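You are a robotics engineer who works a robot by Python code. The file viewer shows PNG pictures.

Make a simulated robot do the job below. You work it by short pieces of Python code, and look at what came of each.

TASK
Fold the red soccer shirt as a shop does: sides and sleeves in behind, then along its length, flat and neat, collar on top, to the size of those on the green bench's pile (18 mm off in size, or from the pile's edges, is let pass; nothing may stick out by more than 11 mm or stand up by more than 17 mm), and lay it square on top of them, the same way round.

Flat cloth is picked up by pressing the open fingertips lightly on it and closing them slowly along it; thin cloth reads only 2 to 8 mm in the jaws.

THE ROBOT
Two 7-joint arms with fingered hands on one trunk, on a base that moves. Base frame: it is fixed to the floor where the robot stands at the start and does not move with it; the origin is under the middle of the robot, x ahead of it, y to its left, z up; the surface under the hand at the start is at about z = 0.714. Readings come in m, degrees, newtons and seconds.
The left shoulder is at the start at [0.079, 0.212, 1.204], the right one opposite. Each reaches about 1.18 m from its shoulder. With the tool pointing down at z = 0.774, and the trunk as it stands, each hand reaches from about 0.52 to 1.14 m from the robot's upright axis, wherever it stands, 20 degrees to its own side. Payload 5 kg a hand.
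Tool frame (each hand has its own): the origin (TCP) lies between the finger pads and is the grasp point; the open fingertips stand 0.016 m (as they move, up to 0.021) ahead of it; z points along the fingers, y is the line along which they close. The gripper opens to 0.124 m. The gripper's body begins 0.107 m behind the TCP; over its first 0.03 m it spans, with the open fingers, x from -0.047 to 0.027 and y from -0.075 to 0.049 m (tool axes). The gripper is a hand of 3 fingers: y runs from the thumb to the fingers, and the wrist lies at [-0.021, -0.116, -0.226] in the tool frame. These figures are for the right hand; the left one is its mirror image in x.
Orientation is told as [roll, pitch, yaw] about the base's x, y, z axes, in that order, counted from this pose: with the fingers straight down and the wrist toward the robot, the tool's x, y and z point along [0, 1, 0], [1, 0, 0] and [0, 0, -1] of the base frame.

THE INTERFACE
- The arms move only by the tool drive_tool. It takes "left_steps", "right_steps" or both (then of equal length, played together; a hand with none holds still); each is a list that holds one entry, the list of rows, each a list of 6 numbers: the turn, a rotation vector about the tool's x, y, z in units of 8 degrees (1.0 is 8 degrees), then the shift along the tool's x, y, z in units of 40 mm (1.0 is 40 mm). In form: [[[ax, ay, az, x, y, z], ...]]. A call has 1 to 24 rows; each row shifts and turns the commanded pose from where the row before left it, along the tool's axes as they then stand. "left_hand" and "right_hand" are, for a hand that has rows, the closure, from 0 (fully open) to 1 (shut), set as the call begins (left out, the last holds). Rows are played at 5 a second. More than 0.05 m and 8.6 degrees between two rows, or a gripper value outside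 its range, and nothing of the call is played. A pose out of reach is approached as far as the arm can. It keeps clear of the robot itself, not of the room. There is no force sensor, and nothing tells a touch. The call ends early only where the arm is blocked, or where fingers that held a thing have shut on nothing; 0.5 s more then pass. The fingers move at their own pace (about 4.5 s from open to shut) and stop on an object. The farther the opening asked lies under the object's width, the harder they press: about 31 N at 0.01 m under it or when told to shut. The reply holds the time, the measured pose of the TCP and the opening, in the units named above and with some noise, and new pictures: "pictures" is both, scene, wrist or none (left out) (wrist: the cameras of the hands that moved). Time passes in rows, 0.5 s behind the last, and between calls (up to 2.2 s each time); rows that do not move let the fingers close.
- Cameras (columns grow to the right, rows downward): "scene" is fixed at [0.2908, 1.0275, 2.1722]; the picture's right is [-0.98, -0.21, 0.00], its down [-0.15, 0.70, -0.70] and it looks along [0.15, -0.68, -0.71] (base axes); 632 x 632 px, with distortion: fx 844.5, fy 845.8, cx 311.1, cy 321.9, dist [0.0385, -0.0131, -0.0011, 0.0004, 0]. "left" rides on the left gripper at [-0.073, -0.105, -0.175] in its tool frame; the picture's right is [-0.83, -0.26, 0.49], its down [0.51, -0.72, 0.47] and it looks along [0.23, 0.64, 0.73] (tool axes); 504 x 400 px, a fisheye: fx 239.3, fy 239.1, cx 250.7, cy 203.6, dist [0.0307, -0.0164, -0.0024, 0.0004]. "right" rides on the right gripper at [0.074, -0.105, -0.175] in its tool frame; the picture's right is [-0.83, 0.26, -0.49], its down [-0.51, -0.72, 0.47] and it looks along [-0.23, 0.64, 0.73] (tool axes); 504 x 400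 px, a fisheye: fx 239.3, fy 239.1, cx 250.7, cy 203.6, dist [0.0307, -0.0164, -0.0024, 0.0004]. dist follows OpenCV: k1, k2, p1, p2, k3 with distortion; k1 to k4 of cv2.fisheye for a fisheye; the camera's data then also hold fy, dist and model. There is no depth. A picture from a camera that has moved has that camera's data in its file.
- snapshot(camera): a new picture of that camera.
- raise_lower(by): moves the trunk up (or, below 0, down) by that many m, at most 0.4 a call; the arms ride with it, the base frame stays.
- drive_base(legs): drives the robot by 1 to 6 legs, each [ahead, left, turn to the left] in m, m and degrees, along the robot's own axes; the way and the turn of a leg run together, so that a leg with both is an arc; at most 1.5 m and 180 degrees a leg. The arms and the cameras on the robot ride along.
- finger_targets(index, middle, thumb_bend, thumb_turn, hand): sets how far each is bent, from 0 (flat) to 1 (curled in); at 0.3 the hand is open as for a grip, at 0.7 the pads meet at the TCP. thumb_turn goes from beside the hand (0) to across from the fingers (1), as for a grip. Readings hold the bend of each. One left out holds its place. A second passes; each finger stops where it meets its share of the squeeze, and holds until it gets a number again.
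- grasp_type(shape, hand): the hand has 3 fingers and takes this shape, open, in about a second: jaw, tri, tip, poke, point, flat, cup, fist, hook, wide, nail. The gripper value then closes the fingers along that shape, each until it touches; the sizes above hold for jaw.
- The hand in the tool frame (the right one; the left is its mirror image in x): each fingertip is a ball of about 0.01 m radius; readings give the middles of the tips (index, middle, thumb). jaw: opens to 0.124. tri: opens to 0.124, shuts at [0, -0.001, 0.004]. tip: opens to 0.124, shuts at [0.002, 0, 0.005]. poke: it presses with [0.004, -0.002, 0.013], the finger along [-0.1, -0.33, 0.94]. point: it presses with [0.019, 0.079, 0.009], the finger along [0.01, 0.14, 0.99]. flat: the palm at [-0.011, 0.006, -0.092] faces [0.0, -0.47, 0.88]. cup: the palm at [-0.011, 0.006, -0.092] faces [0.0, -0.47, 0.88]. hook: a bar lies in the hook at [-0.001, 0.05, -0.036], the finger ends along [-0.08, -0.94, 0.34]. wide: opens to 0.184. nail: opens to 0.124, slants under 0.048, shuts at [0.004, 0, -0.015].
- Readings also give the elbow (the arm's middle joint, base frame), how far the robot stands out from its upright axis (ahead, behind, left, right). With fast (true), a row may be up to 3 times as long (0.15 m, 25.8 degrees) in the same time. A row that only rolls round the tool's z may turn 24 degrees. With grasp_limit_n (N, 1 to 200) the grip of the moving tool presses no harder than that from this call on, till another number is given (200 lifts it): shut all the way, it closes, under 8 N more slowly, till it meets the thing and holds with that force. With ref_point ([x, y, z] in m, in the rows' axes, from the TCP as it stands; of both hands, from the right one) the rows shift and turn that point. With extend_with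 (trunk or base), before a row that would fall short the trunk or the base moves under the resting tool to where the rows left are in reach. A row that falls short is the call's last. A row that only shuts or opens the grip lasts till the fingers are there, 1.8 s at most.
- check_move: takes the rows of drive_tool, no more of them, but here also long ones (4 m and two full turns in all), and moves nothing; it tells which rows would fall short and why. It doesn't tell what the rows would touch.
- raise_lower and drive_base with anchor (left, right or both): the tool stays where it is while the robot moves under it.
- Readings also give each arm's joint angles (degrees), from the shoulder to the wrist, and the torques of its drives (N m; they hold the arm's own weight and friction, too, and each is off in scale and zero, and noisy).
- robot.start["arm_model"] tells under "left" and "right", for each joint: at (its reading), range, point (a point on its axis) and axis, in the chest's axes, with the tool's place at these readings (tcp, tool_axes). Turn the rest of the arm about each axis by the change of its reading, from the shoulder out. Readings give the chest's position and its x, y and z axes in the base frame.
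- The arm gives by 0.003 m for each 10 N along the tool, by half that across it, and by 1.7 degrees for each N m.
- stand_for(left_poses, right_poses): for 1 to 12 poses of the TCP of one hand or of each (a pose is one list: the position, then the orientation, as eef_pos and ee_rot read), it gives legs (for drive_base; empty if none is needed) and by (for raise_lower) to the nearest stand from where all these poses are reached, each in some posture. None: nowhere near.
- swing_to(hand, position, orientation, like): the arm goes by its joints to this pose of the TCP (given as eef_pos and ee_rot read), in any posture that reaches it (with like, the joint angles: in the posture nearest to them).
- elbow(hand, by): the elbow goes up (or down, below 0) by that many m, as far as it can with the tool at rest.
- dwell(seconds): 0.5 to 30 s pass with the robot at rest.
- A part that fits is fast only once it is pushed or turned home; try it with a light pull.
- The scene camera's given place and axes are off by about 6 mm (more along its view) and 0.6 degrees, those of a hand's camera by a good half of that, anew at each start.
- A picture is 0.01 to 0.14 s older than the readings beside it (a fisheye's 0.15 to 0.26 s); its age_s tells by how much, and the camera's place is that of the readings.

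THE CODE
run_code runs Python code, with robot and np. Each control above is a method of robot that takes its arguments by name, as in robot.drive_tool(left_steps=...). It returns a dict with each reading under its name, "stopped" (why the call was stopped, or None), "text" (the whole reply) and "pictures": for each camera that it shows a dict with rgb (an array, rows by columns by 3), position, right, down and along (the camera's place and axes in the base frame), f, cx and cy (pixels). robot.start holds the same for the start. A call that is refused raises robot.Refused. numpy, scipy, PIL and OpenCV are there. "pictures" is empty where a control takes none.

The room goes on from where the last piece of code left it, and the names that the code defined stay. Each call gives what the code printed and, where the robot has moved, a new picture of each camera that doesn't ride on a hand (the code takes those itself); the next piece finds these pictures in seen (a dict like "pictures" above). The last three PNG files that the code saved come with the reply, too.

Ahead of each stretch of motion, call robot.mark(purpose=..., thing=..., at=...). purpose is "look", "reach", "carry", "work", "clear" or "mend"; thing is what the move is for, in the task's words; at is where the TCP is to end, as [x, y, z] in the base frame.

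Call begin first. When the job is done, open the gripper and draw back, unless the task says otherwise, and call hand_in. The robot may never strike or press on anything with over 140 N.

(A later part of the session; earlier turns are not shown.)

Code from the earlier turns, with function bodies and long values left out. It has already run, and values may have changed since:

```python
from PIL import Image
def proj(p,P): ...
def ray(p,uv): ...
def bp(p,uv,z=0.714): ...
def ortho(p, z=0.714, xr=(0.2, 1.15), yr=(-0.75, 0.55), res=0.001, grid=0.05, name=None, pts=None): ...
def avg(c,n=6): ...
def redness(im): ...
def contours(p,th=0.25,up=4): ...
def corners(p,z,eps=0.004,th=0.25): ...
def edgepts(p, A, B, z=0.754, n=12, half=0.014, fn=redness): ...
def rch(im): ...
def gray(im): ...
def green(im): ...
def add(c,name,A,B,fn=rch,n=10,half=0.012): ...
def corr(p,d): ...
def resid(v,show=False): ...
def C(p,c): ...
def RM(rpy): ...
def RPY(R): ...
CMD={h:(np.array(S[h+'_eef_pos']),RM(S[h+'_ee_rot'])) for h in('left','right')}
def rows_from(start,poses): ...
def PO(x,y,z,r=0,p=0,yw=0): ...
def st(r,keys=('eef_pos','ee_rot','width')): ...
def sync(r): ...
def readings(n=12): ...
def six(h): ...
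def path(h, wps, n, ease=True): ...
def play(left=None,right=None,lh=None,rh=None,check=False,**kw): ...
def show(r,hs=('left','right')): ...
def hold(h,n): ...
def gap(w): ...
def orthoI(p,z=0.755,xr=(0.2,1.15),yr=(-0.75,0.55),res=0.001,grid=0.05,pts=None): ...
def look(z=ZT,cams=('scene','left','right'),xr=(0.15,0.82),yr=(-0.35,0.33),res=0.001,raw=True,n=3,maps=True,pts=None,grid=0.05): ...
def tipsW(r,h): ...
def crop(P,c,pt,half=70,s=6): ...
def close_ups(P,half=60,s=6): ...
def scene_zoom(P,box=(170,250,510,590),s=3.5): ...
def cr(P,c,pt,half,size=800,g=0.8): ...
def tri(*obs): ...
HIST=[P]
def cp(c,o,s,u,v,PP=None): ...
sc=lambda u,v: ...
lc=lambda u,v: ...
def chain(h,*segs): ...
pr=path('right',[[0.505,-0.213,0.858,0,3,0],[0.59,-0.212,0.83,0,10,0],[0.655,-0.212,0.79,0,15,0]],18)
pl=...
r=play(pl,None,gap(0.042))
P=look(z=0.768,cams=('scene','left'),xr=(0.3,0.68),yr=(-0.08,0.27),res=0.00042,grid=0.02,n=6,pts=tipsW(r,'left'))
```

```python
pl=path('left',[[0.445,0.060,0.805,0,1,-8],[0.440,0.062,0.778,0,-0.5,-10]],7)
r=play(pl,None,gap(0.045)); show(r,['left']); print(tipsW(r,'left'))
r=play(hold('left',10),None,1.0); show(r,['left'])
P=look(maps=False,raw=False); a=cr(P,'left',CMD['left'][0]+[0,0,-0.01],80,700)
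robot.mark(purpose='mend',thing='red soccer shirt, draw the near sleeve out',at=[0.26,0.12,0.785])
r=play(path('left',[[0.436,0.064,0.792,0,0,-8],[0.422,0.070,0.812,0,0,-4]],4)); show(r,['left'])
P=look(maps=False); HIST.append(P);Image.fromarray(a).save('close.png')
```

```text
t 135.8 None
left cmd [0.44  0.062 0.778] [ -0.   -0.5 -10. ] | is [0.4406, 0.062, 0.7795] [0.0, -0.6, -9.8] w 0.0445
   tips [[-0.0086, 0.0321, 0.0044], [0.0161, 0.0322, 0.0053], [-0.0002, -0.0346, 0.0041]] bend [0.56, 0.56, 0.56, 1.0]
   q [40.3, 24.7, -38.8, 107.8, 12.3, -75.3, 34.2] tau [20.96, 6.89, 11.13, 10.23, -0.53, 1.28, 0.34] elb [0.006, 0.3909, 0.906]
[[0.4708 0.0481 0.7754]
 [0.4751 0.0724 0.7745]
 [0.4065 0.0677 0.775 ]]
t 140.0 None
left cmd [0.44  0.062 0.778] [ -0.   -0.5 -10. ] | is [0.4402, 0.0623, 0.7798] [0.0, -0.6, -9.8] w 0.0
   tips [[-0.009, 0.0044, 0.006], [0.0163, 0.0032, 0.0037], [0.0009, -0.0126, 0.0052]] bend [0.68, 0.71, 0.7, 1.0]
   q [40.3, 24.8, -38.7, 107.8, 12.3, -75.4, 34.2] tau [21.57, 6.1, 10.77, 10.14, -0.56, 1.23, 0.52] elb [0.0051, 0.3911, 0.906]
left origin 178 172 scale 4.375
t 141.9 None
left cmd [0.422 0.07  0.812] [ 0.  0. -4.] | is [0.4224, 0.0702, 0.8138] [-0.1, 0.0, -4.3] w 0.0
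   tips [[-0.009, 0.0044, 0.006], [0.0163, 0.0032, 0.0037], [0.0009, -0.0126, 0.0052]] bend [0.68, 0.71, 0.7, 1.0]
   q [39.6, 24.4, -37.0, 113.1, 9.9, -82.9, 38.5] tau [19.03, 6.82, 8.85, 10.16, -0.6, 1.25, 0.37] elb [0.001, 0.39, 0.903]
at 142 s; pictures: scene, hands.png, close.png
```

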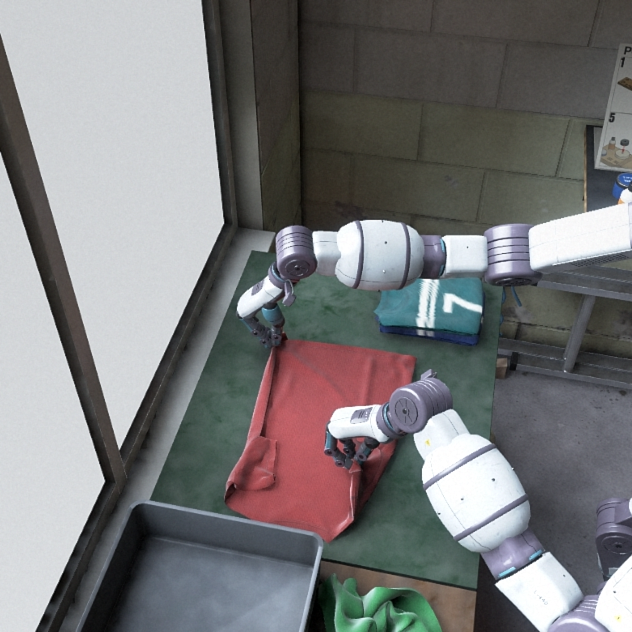

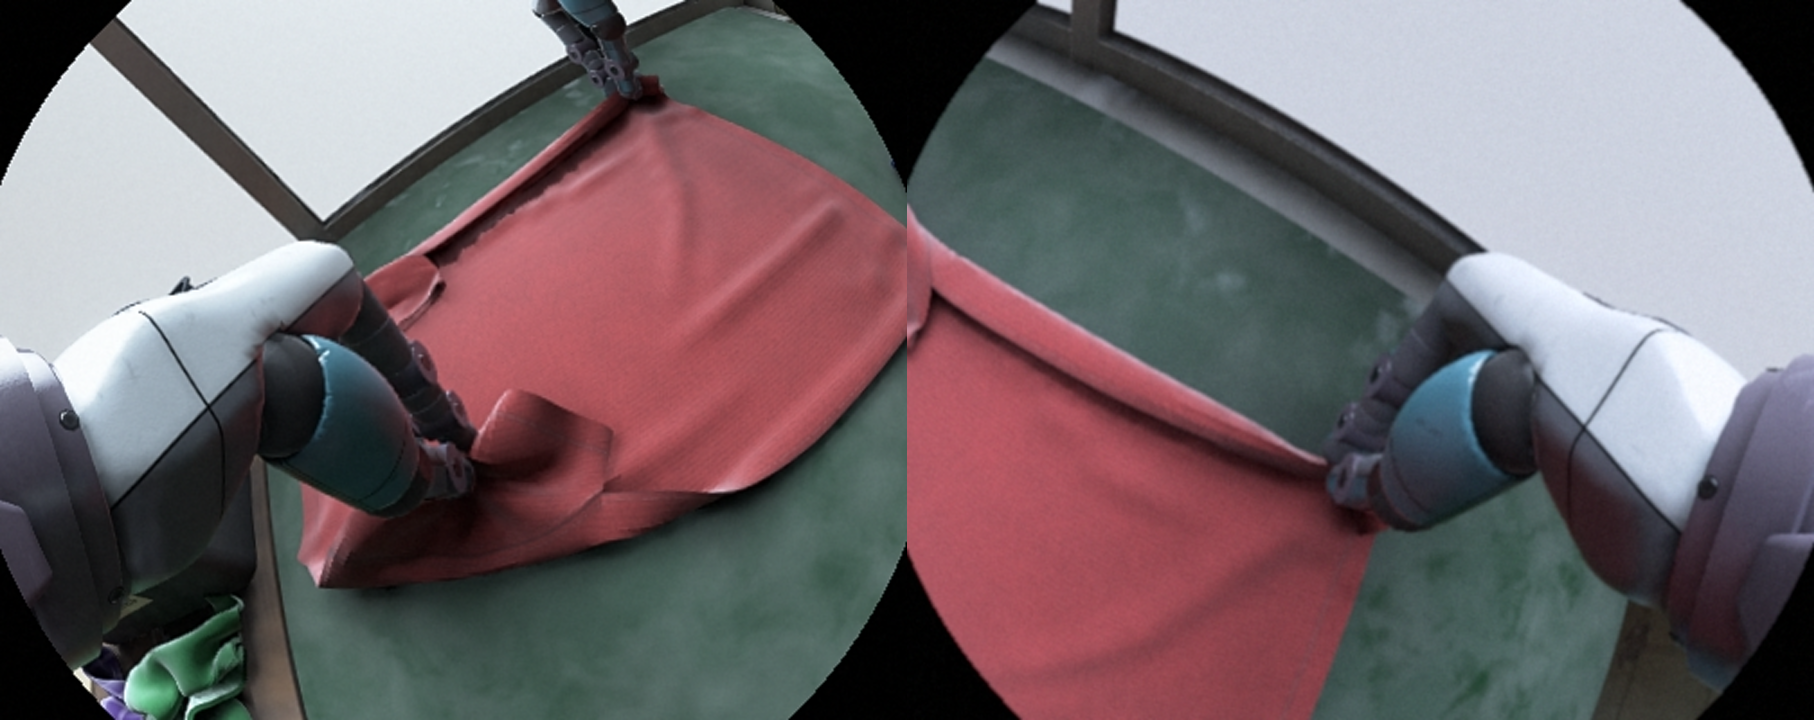

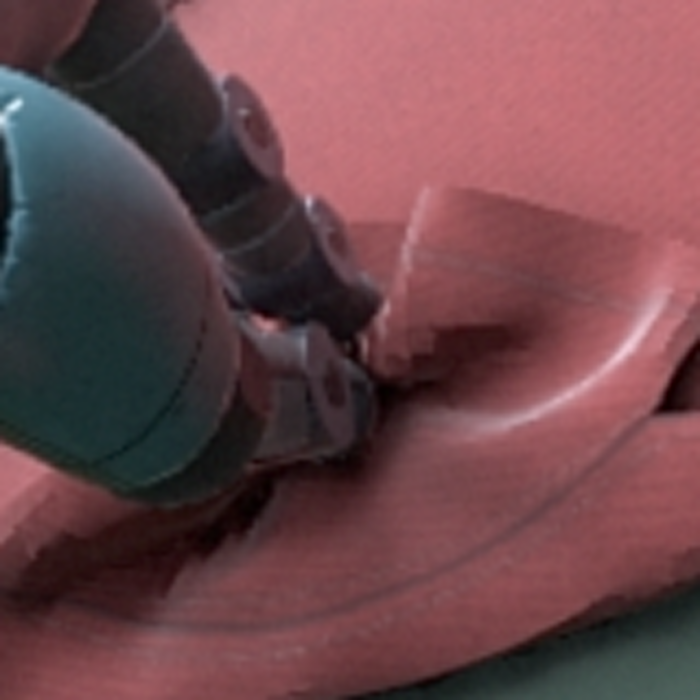

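```python
pl=path('left',[[0.385,0.088,0.855,0,-3,4],[0.325,0.108,0.838,0,-10,12],[0.268,0.118,0.792,0,-15,18]],16)
play(pl,check=True)
r=play(pl); show(r)
P=look(z=0.76,xr=(0.2,0.7),yr=(-0.3,0.28),res=0.001); HIST.append(P); scene_zoom(P,(200,320,480,560),4)
```

```text
left_steps max step 0.017 2.8
['every row is in reach']
t 146.9 None
left cmd [0.268 0.118 0.792] [  0. -15.  18.] | is [0.2691, 0.1185, 0.7934] [-0.1, -15.3, 18.0] w 0.0
   tips [[-0.009, 0.0044, 0.006], [0.0163, 0.0032, 0.0037], [0.0005, -0.0113, 0.0042]] bend [0.68, 0.71, 0.7, 1.0]
   q [16.8, 28.8, -41.8, 130.7, -28.4, -86.1, 64.5] tau [7.6, 7.82, 4.64, 11.18, -1.17, 0.21, 0.33] elb [-0.1719, 0.422, 0.881]
right cmd [ 0.655 -0.212  0.79 ] [ 0. 15.  0.] | is [0.6559, -0.2112, 0.7905] [0.0, 14.8, 0.2] w 0.0
   tips [[0.0103, 0.0025, 0.0047], [-0.0163, -0.0005, 0.0043], [0.0014, -0.0127, 0.0039]] bend [0.7, 0.72, 0.7, 1.0]
   q [65.7, 18.4, -32.4, 61.7, 28.4, -75.7, 17.6] tau [43.59, 6.4, 9.87, 13.02, -0.59, 1.14, 0.02] elb [0.174, -0.3453, 1.0138]
at 147 s; pictures: scene, maps.png, hands.png, zoom.png
```

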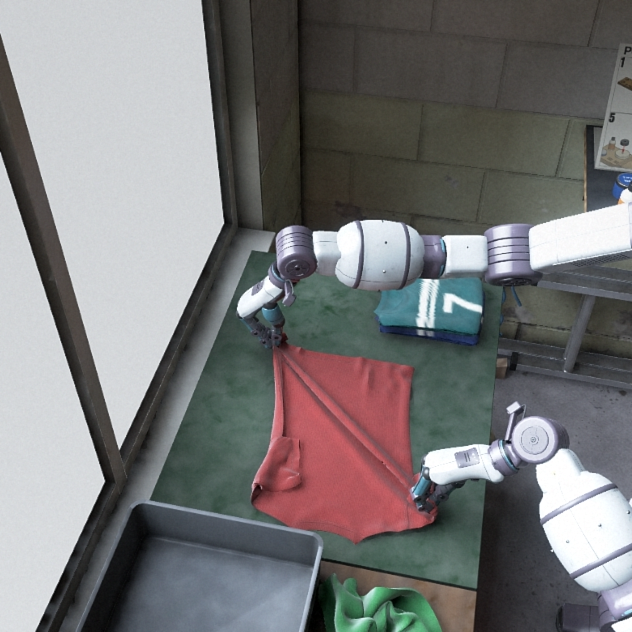

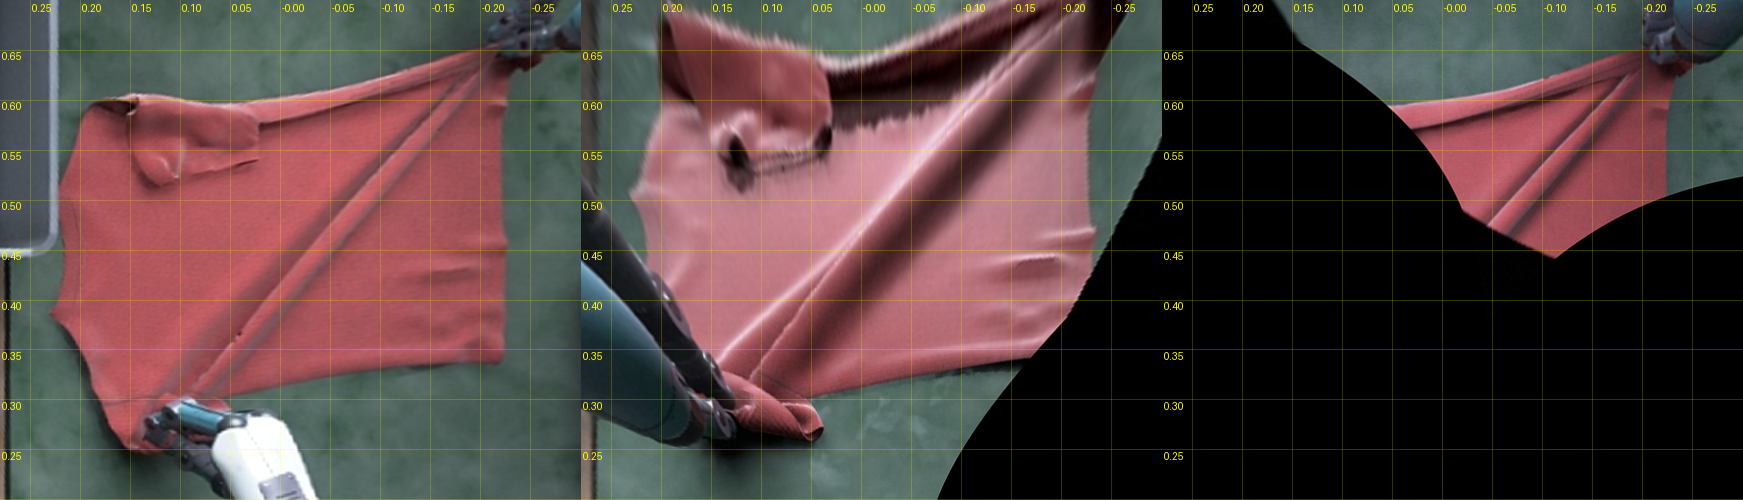

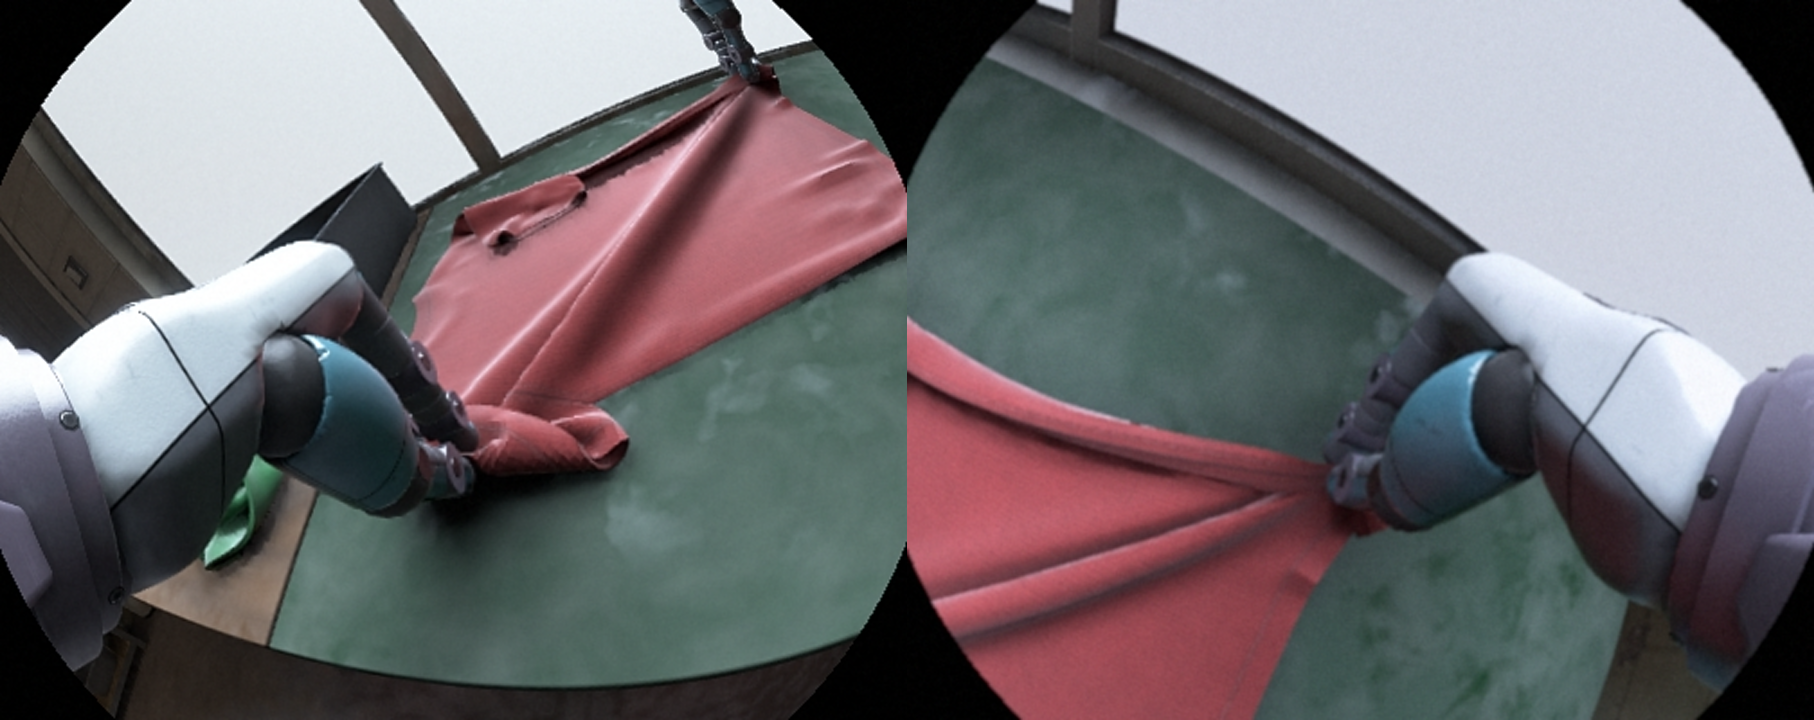

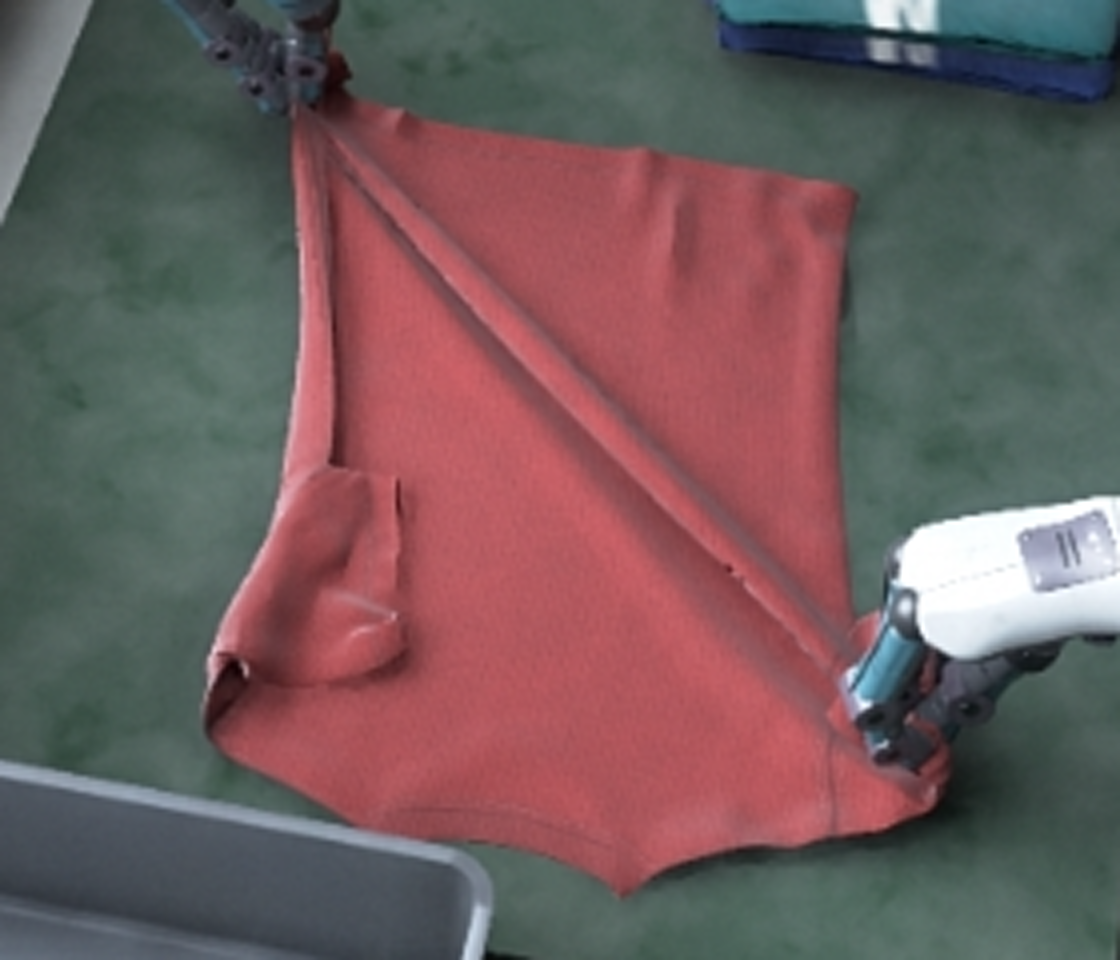

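```python
robot.mark(purpose='mend',thing='red soccer shirt, let go of the far hem and take the near hem corner',at=[0.37,-0.195,0.772])
r=play(None,path('right',[[0.632,-0.208,0.797,0,5,0],[0.608,-0.205,0.786,0,-8,0]],7)); show(r)
pr=chain('right',([[0.604,-0.205,0.789,0,-8,0]],8,False),([[0.59,-0.203,0.82,0,-3,0],[0.48,-0.198,0.835,0,0,0],[0.378,-0.195,0.812,0,0,0]],16))
r=play(None,pr,None,gap(0.047)); show(r)
P=look(z=0.76,xr=(0.2,0.7),yr=(-0.3,0.28),res=0.001,pts=tipsW(r,'right')); HIST.append(P); scene_zoom(P,(200,320,480,560),4)
```

```text
t 148.9 None
left cmd [0.268 0.118 0.792] [  0. -15.  18.] | is [0.269, 0.1186, 0.7932] [0.0, -15.1, 18.0] w 0.0
   tips [[-0.009, 0.0044, 0.006], [0.0163, 0.0032, 0.0037], [0.0005, -0.0113, 0.0042]] bend [0.68, 0.71, 0.7, 1.0]
   q [16.8, 28.8, -41.8, 130.8, -28.3, -86.2, 64.4] tau [7.47, 8.49, 5.14, 11.35, -1.25, 0.72, 0.31] elb [-0.172, 0.422, 0.8799]
right cmd [ 0.608 -0.205  0.786] [ 0. -8.  0.] | is [0.6095, -0.2039, 0.7865] [-0.2, -7.9, 0.0] w 0.0
   tips [[0.0103, 0.0025, 0.0047], [-0.0163, -0.0005, 0.0043], [-0.0004, -0.0124, 0.0039]] bend [0.7, 0.72, 0.7, 1.0]
   q [48.7, 25.7, -31.1, 87.2, 14.3, -60.6, 30.5] tau [35.21, 8.76, 11.39, 13.19, -0.44, 1.32, 0.04] elb [0.061, -0.403, 0.943]
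t 155.0 None
left cmd [0.268 0.118 0.792] [  0. -15.  18.] | is [0.2687, 0.1185, 0.7934] [0.0, -15.2, 18.0] w 0.0
   tips [[-0.009, 0.0044, 0.006], [0.0163, 0.0032, 0.0037], [0.0005, -0.0113, 0.0042]] bend [0.68, 0.71, 0.7, 1.0]
   q [16.8, 28.8, -41.7, 130.8, -28.3, -86.2, 64.4] tau [7.1, 7.24, 5.42, 11.71, -1.14, 0.57, 0.34] elb [-0.172, 0.422, 0.8799]
right cmd [ 0.378 -0.195  0.812] [0. 0. 0.] | is [0.3791, -0.1942, 0.8125] [-0.1, -0.3, -0.2] w 0.0483
   tips [[0.0084, 0.0326, 0.0051], [-0.0161, 0.0346, 0.0045], [-0.0007, -0.0337, 0.0032]] bend [0.55, 0.55, 0.54, 1.0]
   q [30.5, 36.5, -28.6, 120.7, 14.9, -79.2, 40.2] tau [21.22, 13.56, 11.59, 12.58, -0.7, 1.04, 0.01] elb [-0.0739, -0.4831, 0.93]
at 155 s; pictures: scene, maps.png, hands.png, zoom.png
```

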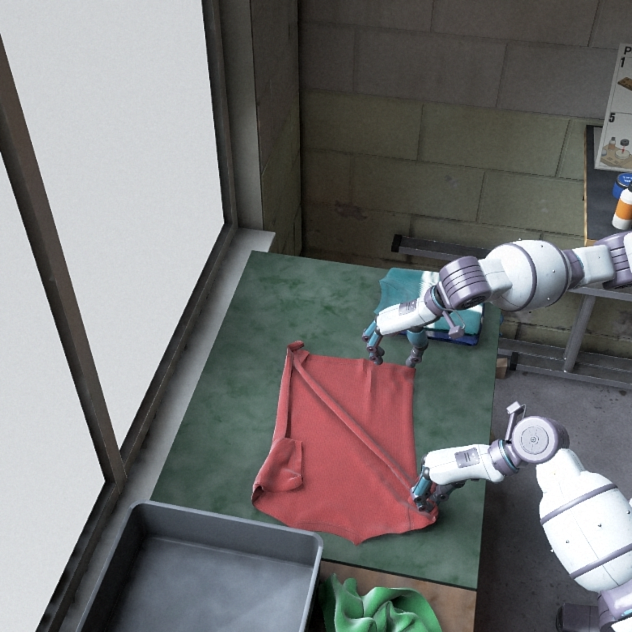

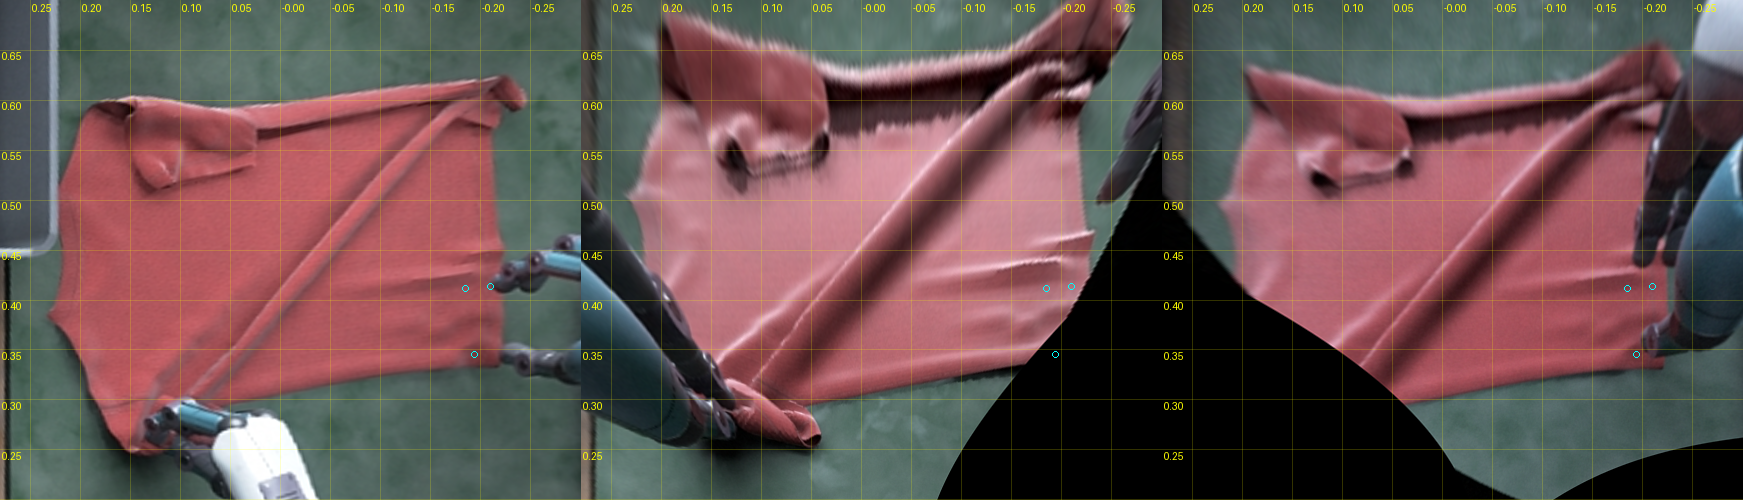

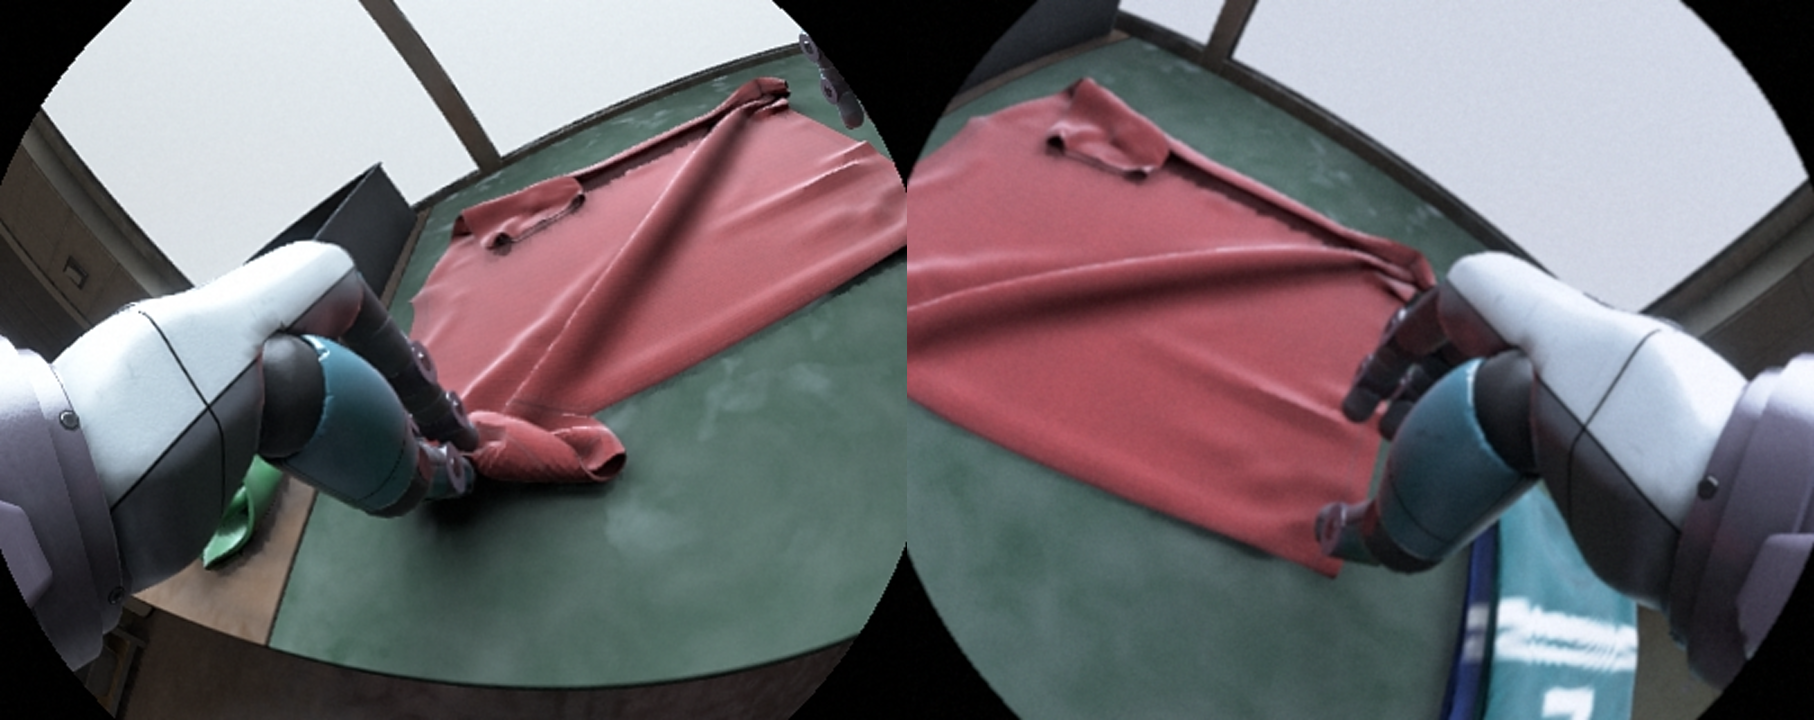

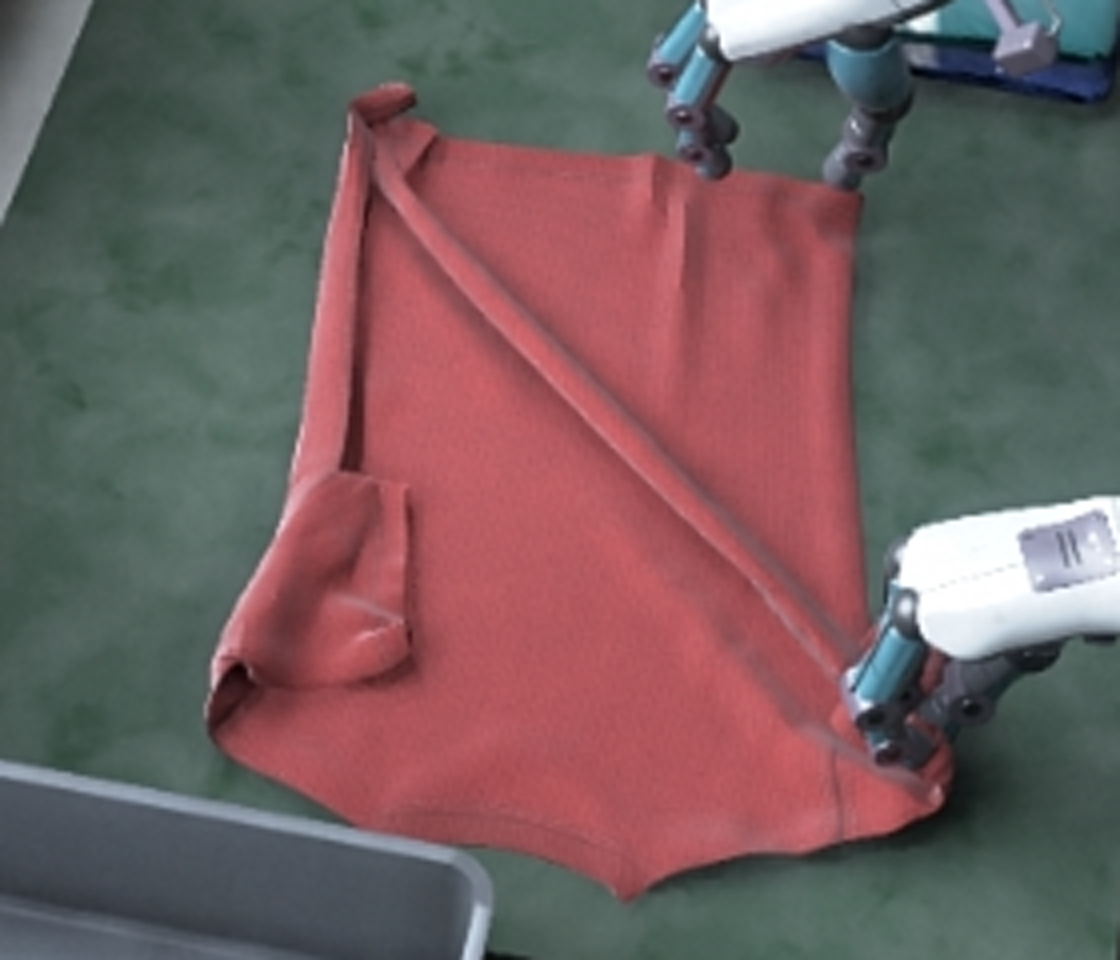

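```python
r=play(None,path('right',[[0.371,-0.196,0.79,0,-1.5,0],[0.371,-0.196,0.7700,0,-1.8,0]],6),None,gap(0.044)); show(r,['right']); print(tipsW(r,'right'))
pr=path('right',[[0.366,-0.196,0.7690,0,-1.8,0]],8,ease=False); pr=np.vstack([pr,pr[-1:],pr[-1:]])
r=play(None,pr,None,1.0); show(r,['right'])
P=look(maps=False,raw=False); a=cr(P,'right',CMD['right'][0]+[0,0,-0.01],70,700)
robot.mark(purpose='mend',thing='red soccer shirt, draw the near hem out square',at=[0.32,-0.243,0.779])
r=play(None,path('right',[[0.36,-0.202,0.778,0,-1,0],[0.322,-0.240,0.780,0,0,0]],10)); show(r)
P=look(z=0.76,xr=(0.2,0.7),yr=(-0.3,0.28),res=0.001,pts=tipsW(r,'right'),raw=False); HIST.append(P); scene_zoom(P,(200,320,480,560),4)
Image.fromarray(np.hstack([a,cr(P,'right',CMD['right'][0]+[0,0,-0.01],70,700)])).save('close.png')
```

```text
t 156.5 None
right cmd [ 0.371 -0.196  0.77 ] [ 0.  -1.8  0. ] | is [0.3729, -0.1953, 0.7727] [0.2, -1.8, -0.1] w 0.0448
   tips [[0.0074, 0.0303, 0.005], [-0.0152, 0.0318, 0.0036], [-0.0006, -0.0328, 0.0029]] bend [0.56, 0.56, 0.55, 1.0]
   q [26.8, 36.3, -29.0, 118.5, 11.3, -72.9, 40.9] tau [16.71, 13.63, 9.55, 11.3, -0.53, 0.88, 0.04] elb [-0.0981, -0.4811, 0.923]
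[[ 0.4034 -0.1879  0.7687]
 [ 0.4048 -0.2105  0.77  ]
 [ 0.3402 -0.1958  0.7688]]
t 160.6 None
right cmd [ 0.366 -0.196  0.769] [ 0.  -1.8  0. ] | is [0.3685, -0.1947, 0.772] [0.2, -2.0, -0.1] w 0.0
   tips [[0.0109, 0.0029, 0.0051], [-0.0159, 0.0012, 0.0033], [-0.0009, -0.0111, 0.0031]] bend [0.7, 0.72, 0.7, 1.0]
   q [26.2, 36.4, -28.9, 119.0, 10.9, -72.8, 41.2] tau [14.46, 14.99, 8.84, 10.57, -0.23, 0.22, -0.06] elb [-0.1032, -0.4819, 0.922]
right origin 176 193 scale 5.0
t 163.5 None
left cmd [0.268 0.118 0.792] [  0. -15.  18.] | is [0.2683, 0.1185, 0.7936] [0.0, -15.2, 18.0] w 0.0
   tips [[-0.009, 0.0044, 0.006], [0.0163, 0.0032, 0.0037], [0.0005, -0.0113, 0.0042]] bend [0.68, 0.71, 0.7, 1.0]
   q [16.8, 28.9, -41.7, 130.9, -28.3, -86.3, 64.3] tau [8.1, 7.7, 4.95, 11.23, -1.27, 0.65, 0.31] elb [-0.172, 0.422, 0.8799]
right cmd [ 0.322 -0.24   0.78 ] [0. 0. 0.] | is [0.3236, -0.2393, 0.7799] [-0.1, 0.0, -0.2] w 0.0
   tips [[0.0107, 0.0007, 0.004], [-0.0164, 0.0014, 0.0034], [-0.003, -0.0051, 0.0027]] bend [0.71, 0.72, 0.72, 1.0]
   q [20.6, 43.2, -25.1, 124.3, 15.1, -72.4, 42.3] tau [16.01, 17.37, 11.95, 12.83, -0.81, 1.02, 0.16] elb [-0.141, -0.528, 0.9529]
right origin 178 191 scale 5.0
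at 164 s; pictures: scene, maps.png, zoom.png, close.png
```

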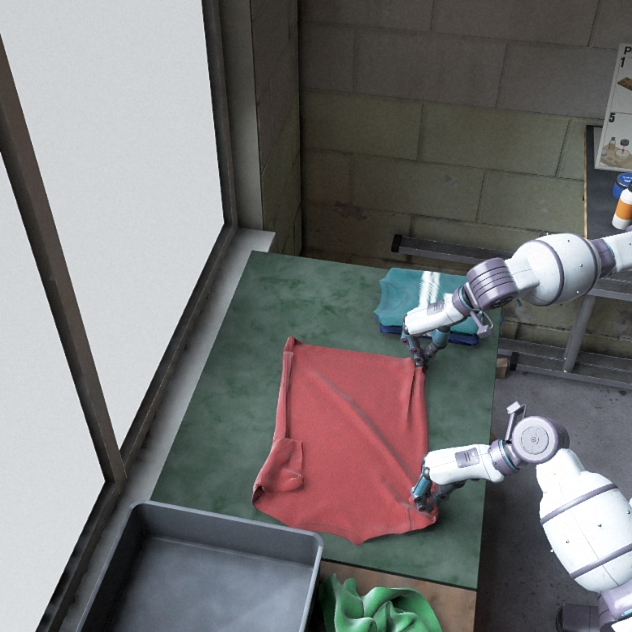

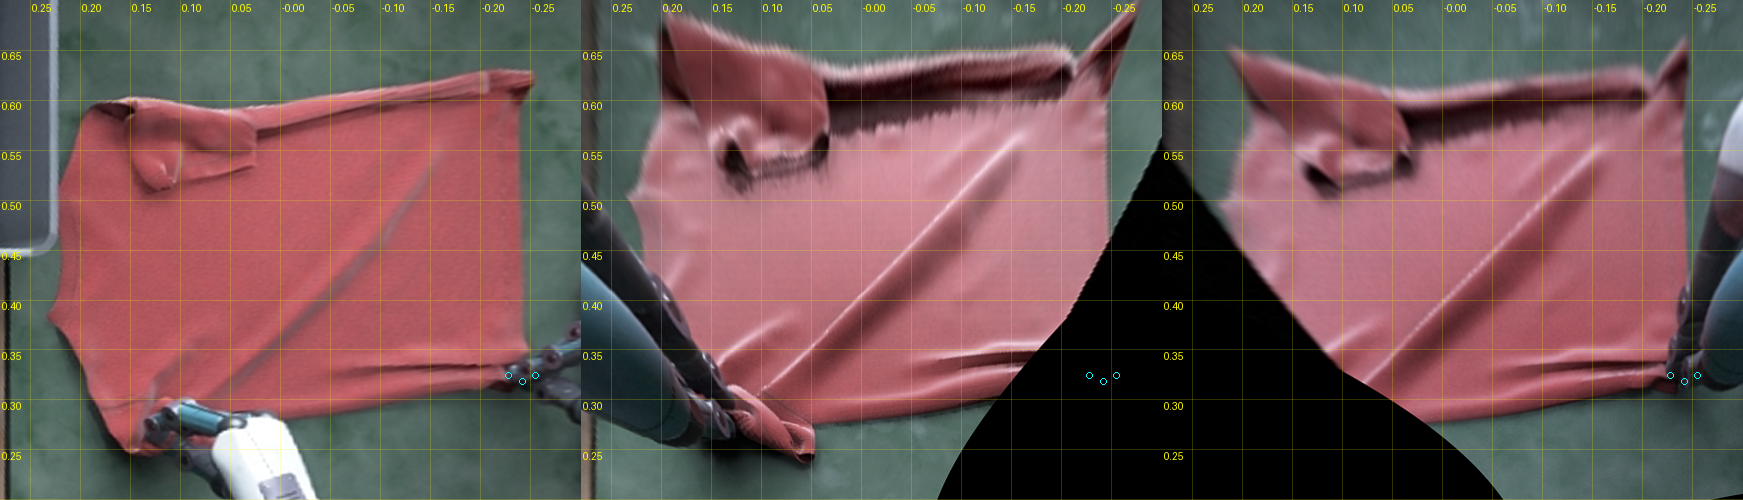

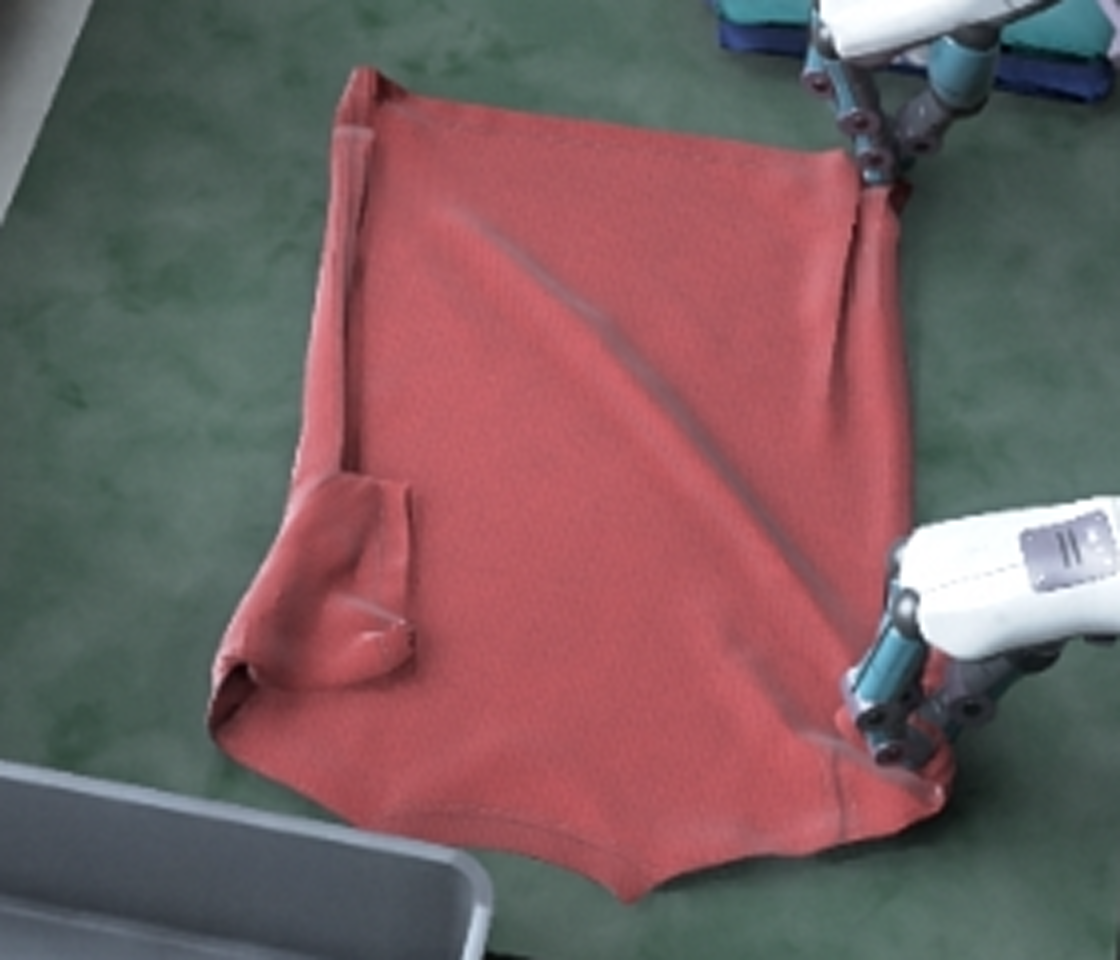

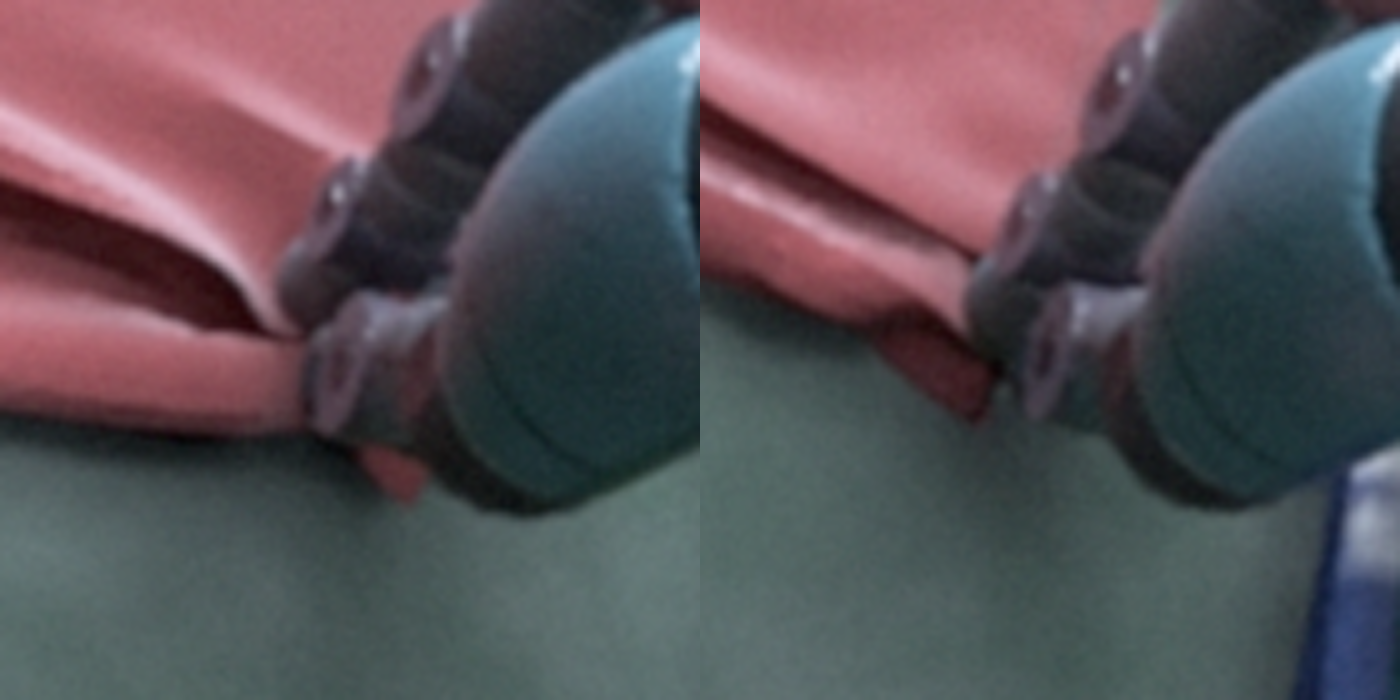

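```python
robot.mark(purpose='mend',thing='red soccer shirt, pinch the near hem corner again',at=[0.33,-0.205,0.773])
pr=chain('right',([[0.322,-0.240,0.795,0,0,0],[0.326,-0.212,0.803,0,-2,3]],10))
r=play(None,pr,None,gap(0.044)); show(r,['right'])
P=look(z=0.765,cams=('scene','right'),xr=(0.26,0.42),yr=(-0.28,-0.08),res=0.0003,grid=0.02,pts=tipsW(r,'right'),n=6); HIST.append(P)
```

```text
t 166.4 None
right cmd [ 0.326 -0.212  0.803] [ 0. -2.  3.] | is [0.3278, -0.2116, 0.8027] [0.1, -1.8, 2.9] w 0.0416
   tips [[0.0078, 0.0325, 0.0053], [-0.0167, 0.0314, 0.0054], [-0.0005, -0.0333, 0.0045]] bend [0.56, 0.56, 0.56, 1.0]
   q [22.6, 42.0, -26.5, 126.4, 14.8, -73.6, 40.7] tau [15.64, 15.62, 11.48, 12.69, -0.9, 1.25, 0.18] elb [-0.128, -0.5198, 0.9471]
at 166 s; pictures: scene, maps.png, hands.png
```

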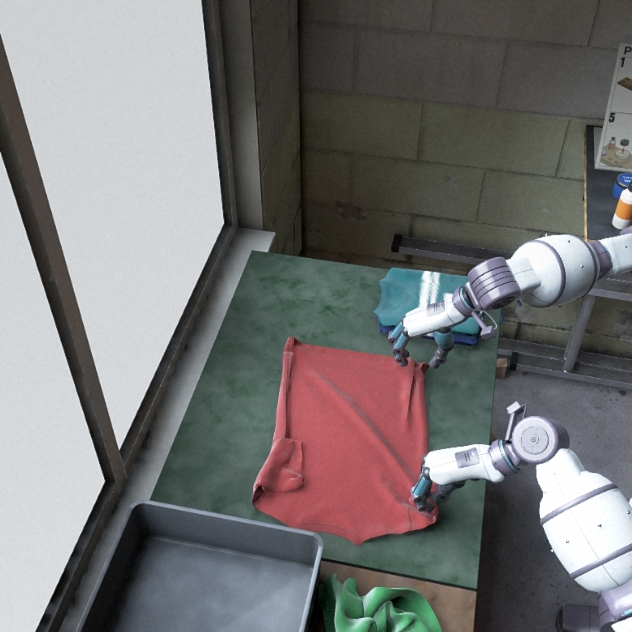

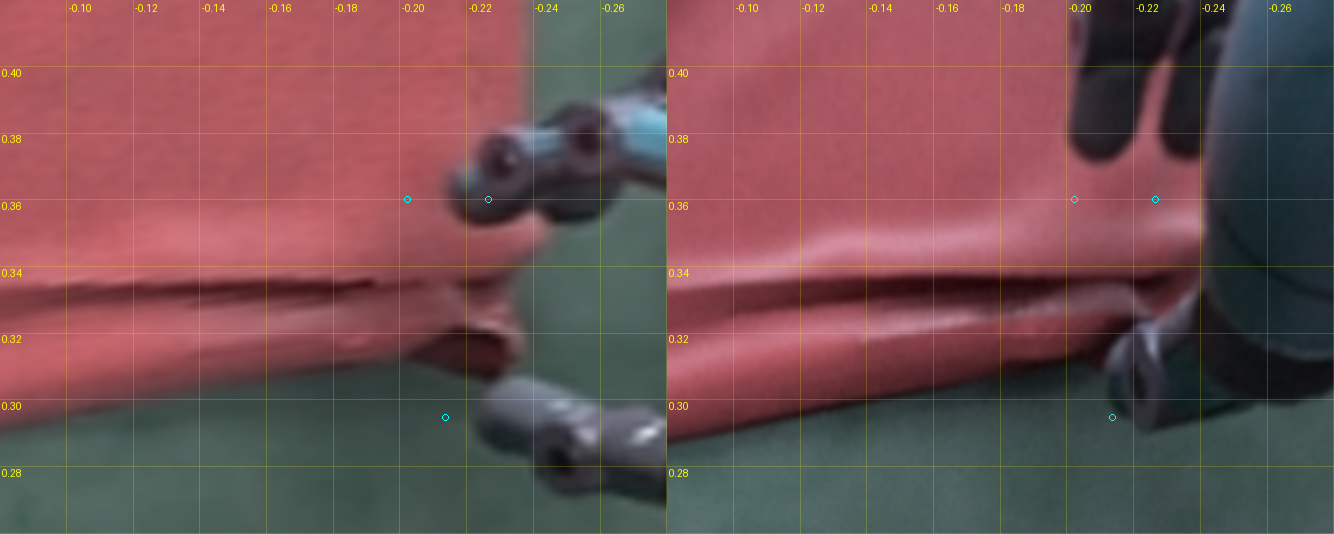

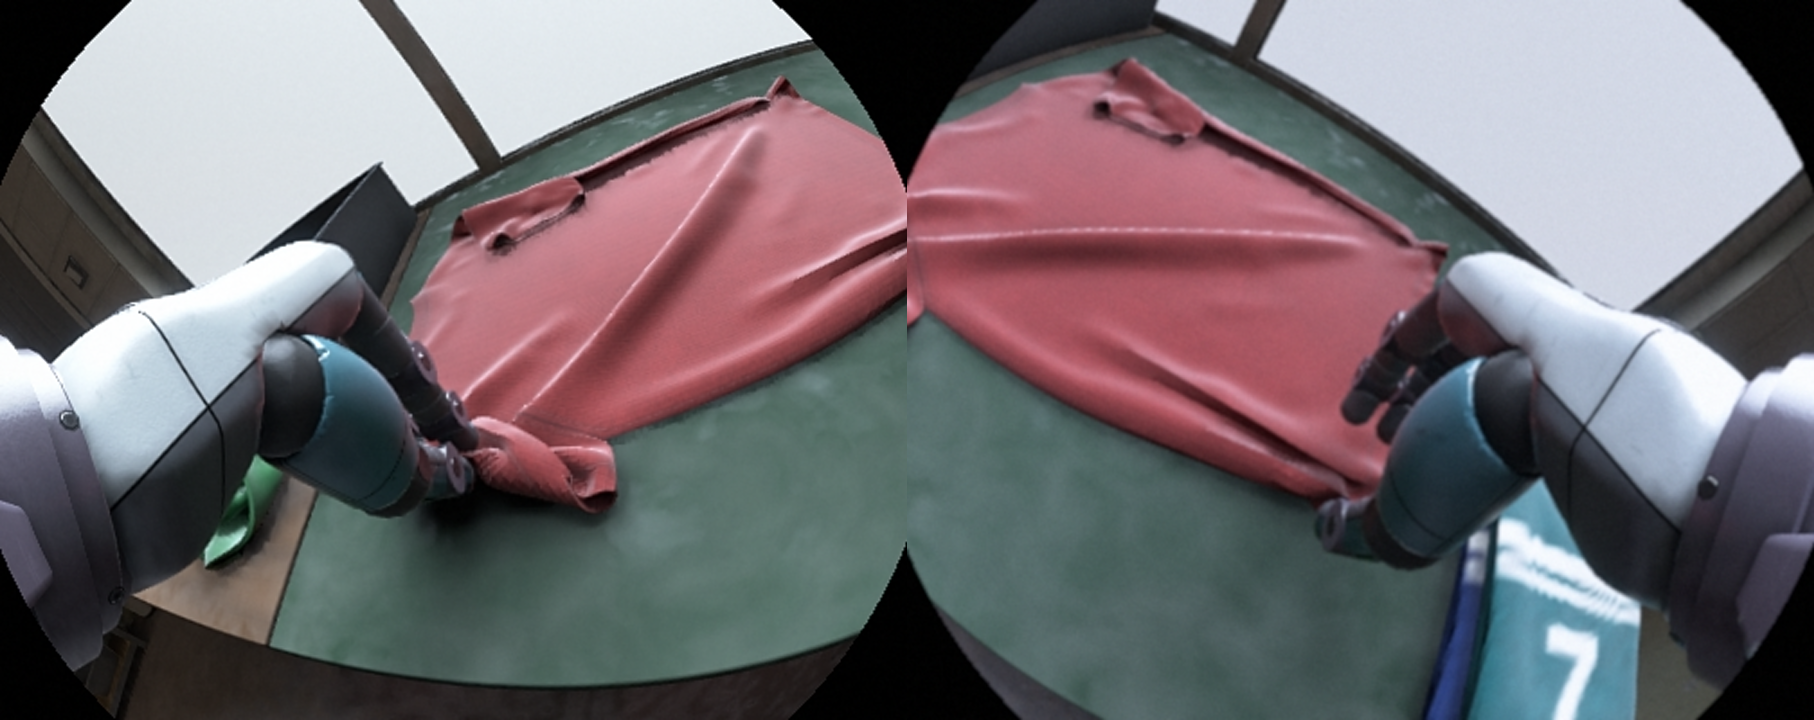

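```python
r=play(None,path('right',[[0.321,-0.198,0.79,0,-4,5],[0.321,-0.197,0.7715,0,-4,5]],6),None,gap(0.029)); show(r,['right']); print(tipsW(r,'right'))
pr=path('right',[[0.327,-0.1965,0.7712,0,-4,5]],6,ease=False); pr=np.vstack([pr,pr[-1:],pr[-1:]])
r=play(None,pr,None,1.0); show(r,['right'])
P=look(maps=False,raw=False); a=cr(P,'right',CMD['right'][0]+[0,0,-0.01],70,700)
r=play(None,path('right',[[0.325,-0.1975,0.787,0,-4,5]],3)); show(r,['right'])
P=look(maps=False); HIST.append(P)
Image.fromarray(np.hstack([a,cr(P,'right',CMD['right'][0]+[0,0,-0.01],70,700)])).save('close.png')
```

```text
t 167.8 None
right cmd [ 0.321  -0.197   0.7715] [ 0. -4.  5.] | is [0.3225, -0.196, 0.774] [0.0, -4.0, 4.8] w 0.0266
   tips [[0.0087, 0.0235, 0.0049], [-0.0161, 0.0241, 0.0055], [0.0, -0.0249, 0.0037]] bend [0.6, 0.6, 0.61, 1.0]
   q [20.6, 41.1, -28.9, 124.8, 10.4, -68.2, 41.0] tau [11.97, 15.4, 9.28, 10.57, -0.51, 0.87, 0.01] elb [-0.142, -0.5131, 0.9399]
[[ 0.3455 -0.1853  0.7708]
 [ 0.3482 -0.21    0.7702]
 [ 0.298  -0.1981  0.7686]]
t 169.8 None
right cmd [ 0.327  -0.1965  0.7712] [ 0. -4.  5.] | is [0.3291, -0.1959, 0.7739] [0.0, -4.1, 4.8] w 0.0
   tips [[0.0102, 0.0032, 0.0048], [-0.011, 0.0044, 0.0053], [-0.0002, -0.0108, 0.0056]] bend [0.7, 0.71, 0.7, 1.0]
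   q [21.3, 40.7, -28.9, 124.0, 10.6, -68.1, 40.6] tau [12.35, 15.86, 8.88, 11.3, -0.23, 0.69, 0.12] elb [-0.137, -0.5109, 0.9379]
right origin 176 193 scale 5.0
t 171.3 None
right cmd [ 0.325  -0.1975  0.787 ] [ 0. -4.  5.] | is [0.3271, -0.196, 0.7872] [0.0, -4.1, 4.9] w 0.0
   tips [[0.0085, 0.0036, 0.0051], [-0.011, 0.0044, 0.0053], [0.0003, -0.0102, 0.0047]] bend [0.7, 0.71, 0.7, 1.0]
   q [21.6, 41.2, -28.4, 125.6, 11.4, -69.7, 40.6] tau [15.6, 15.83, 11.44, 12.91, -0.71, 1.14, 0.14] elb [-0.135, -0.514, 0.9411]
right origin 178 192 scale 5.0
at 172 s; pictures: scene, hands.png, close.png
```

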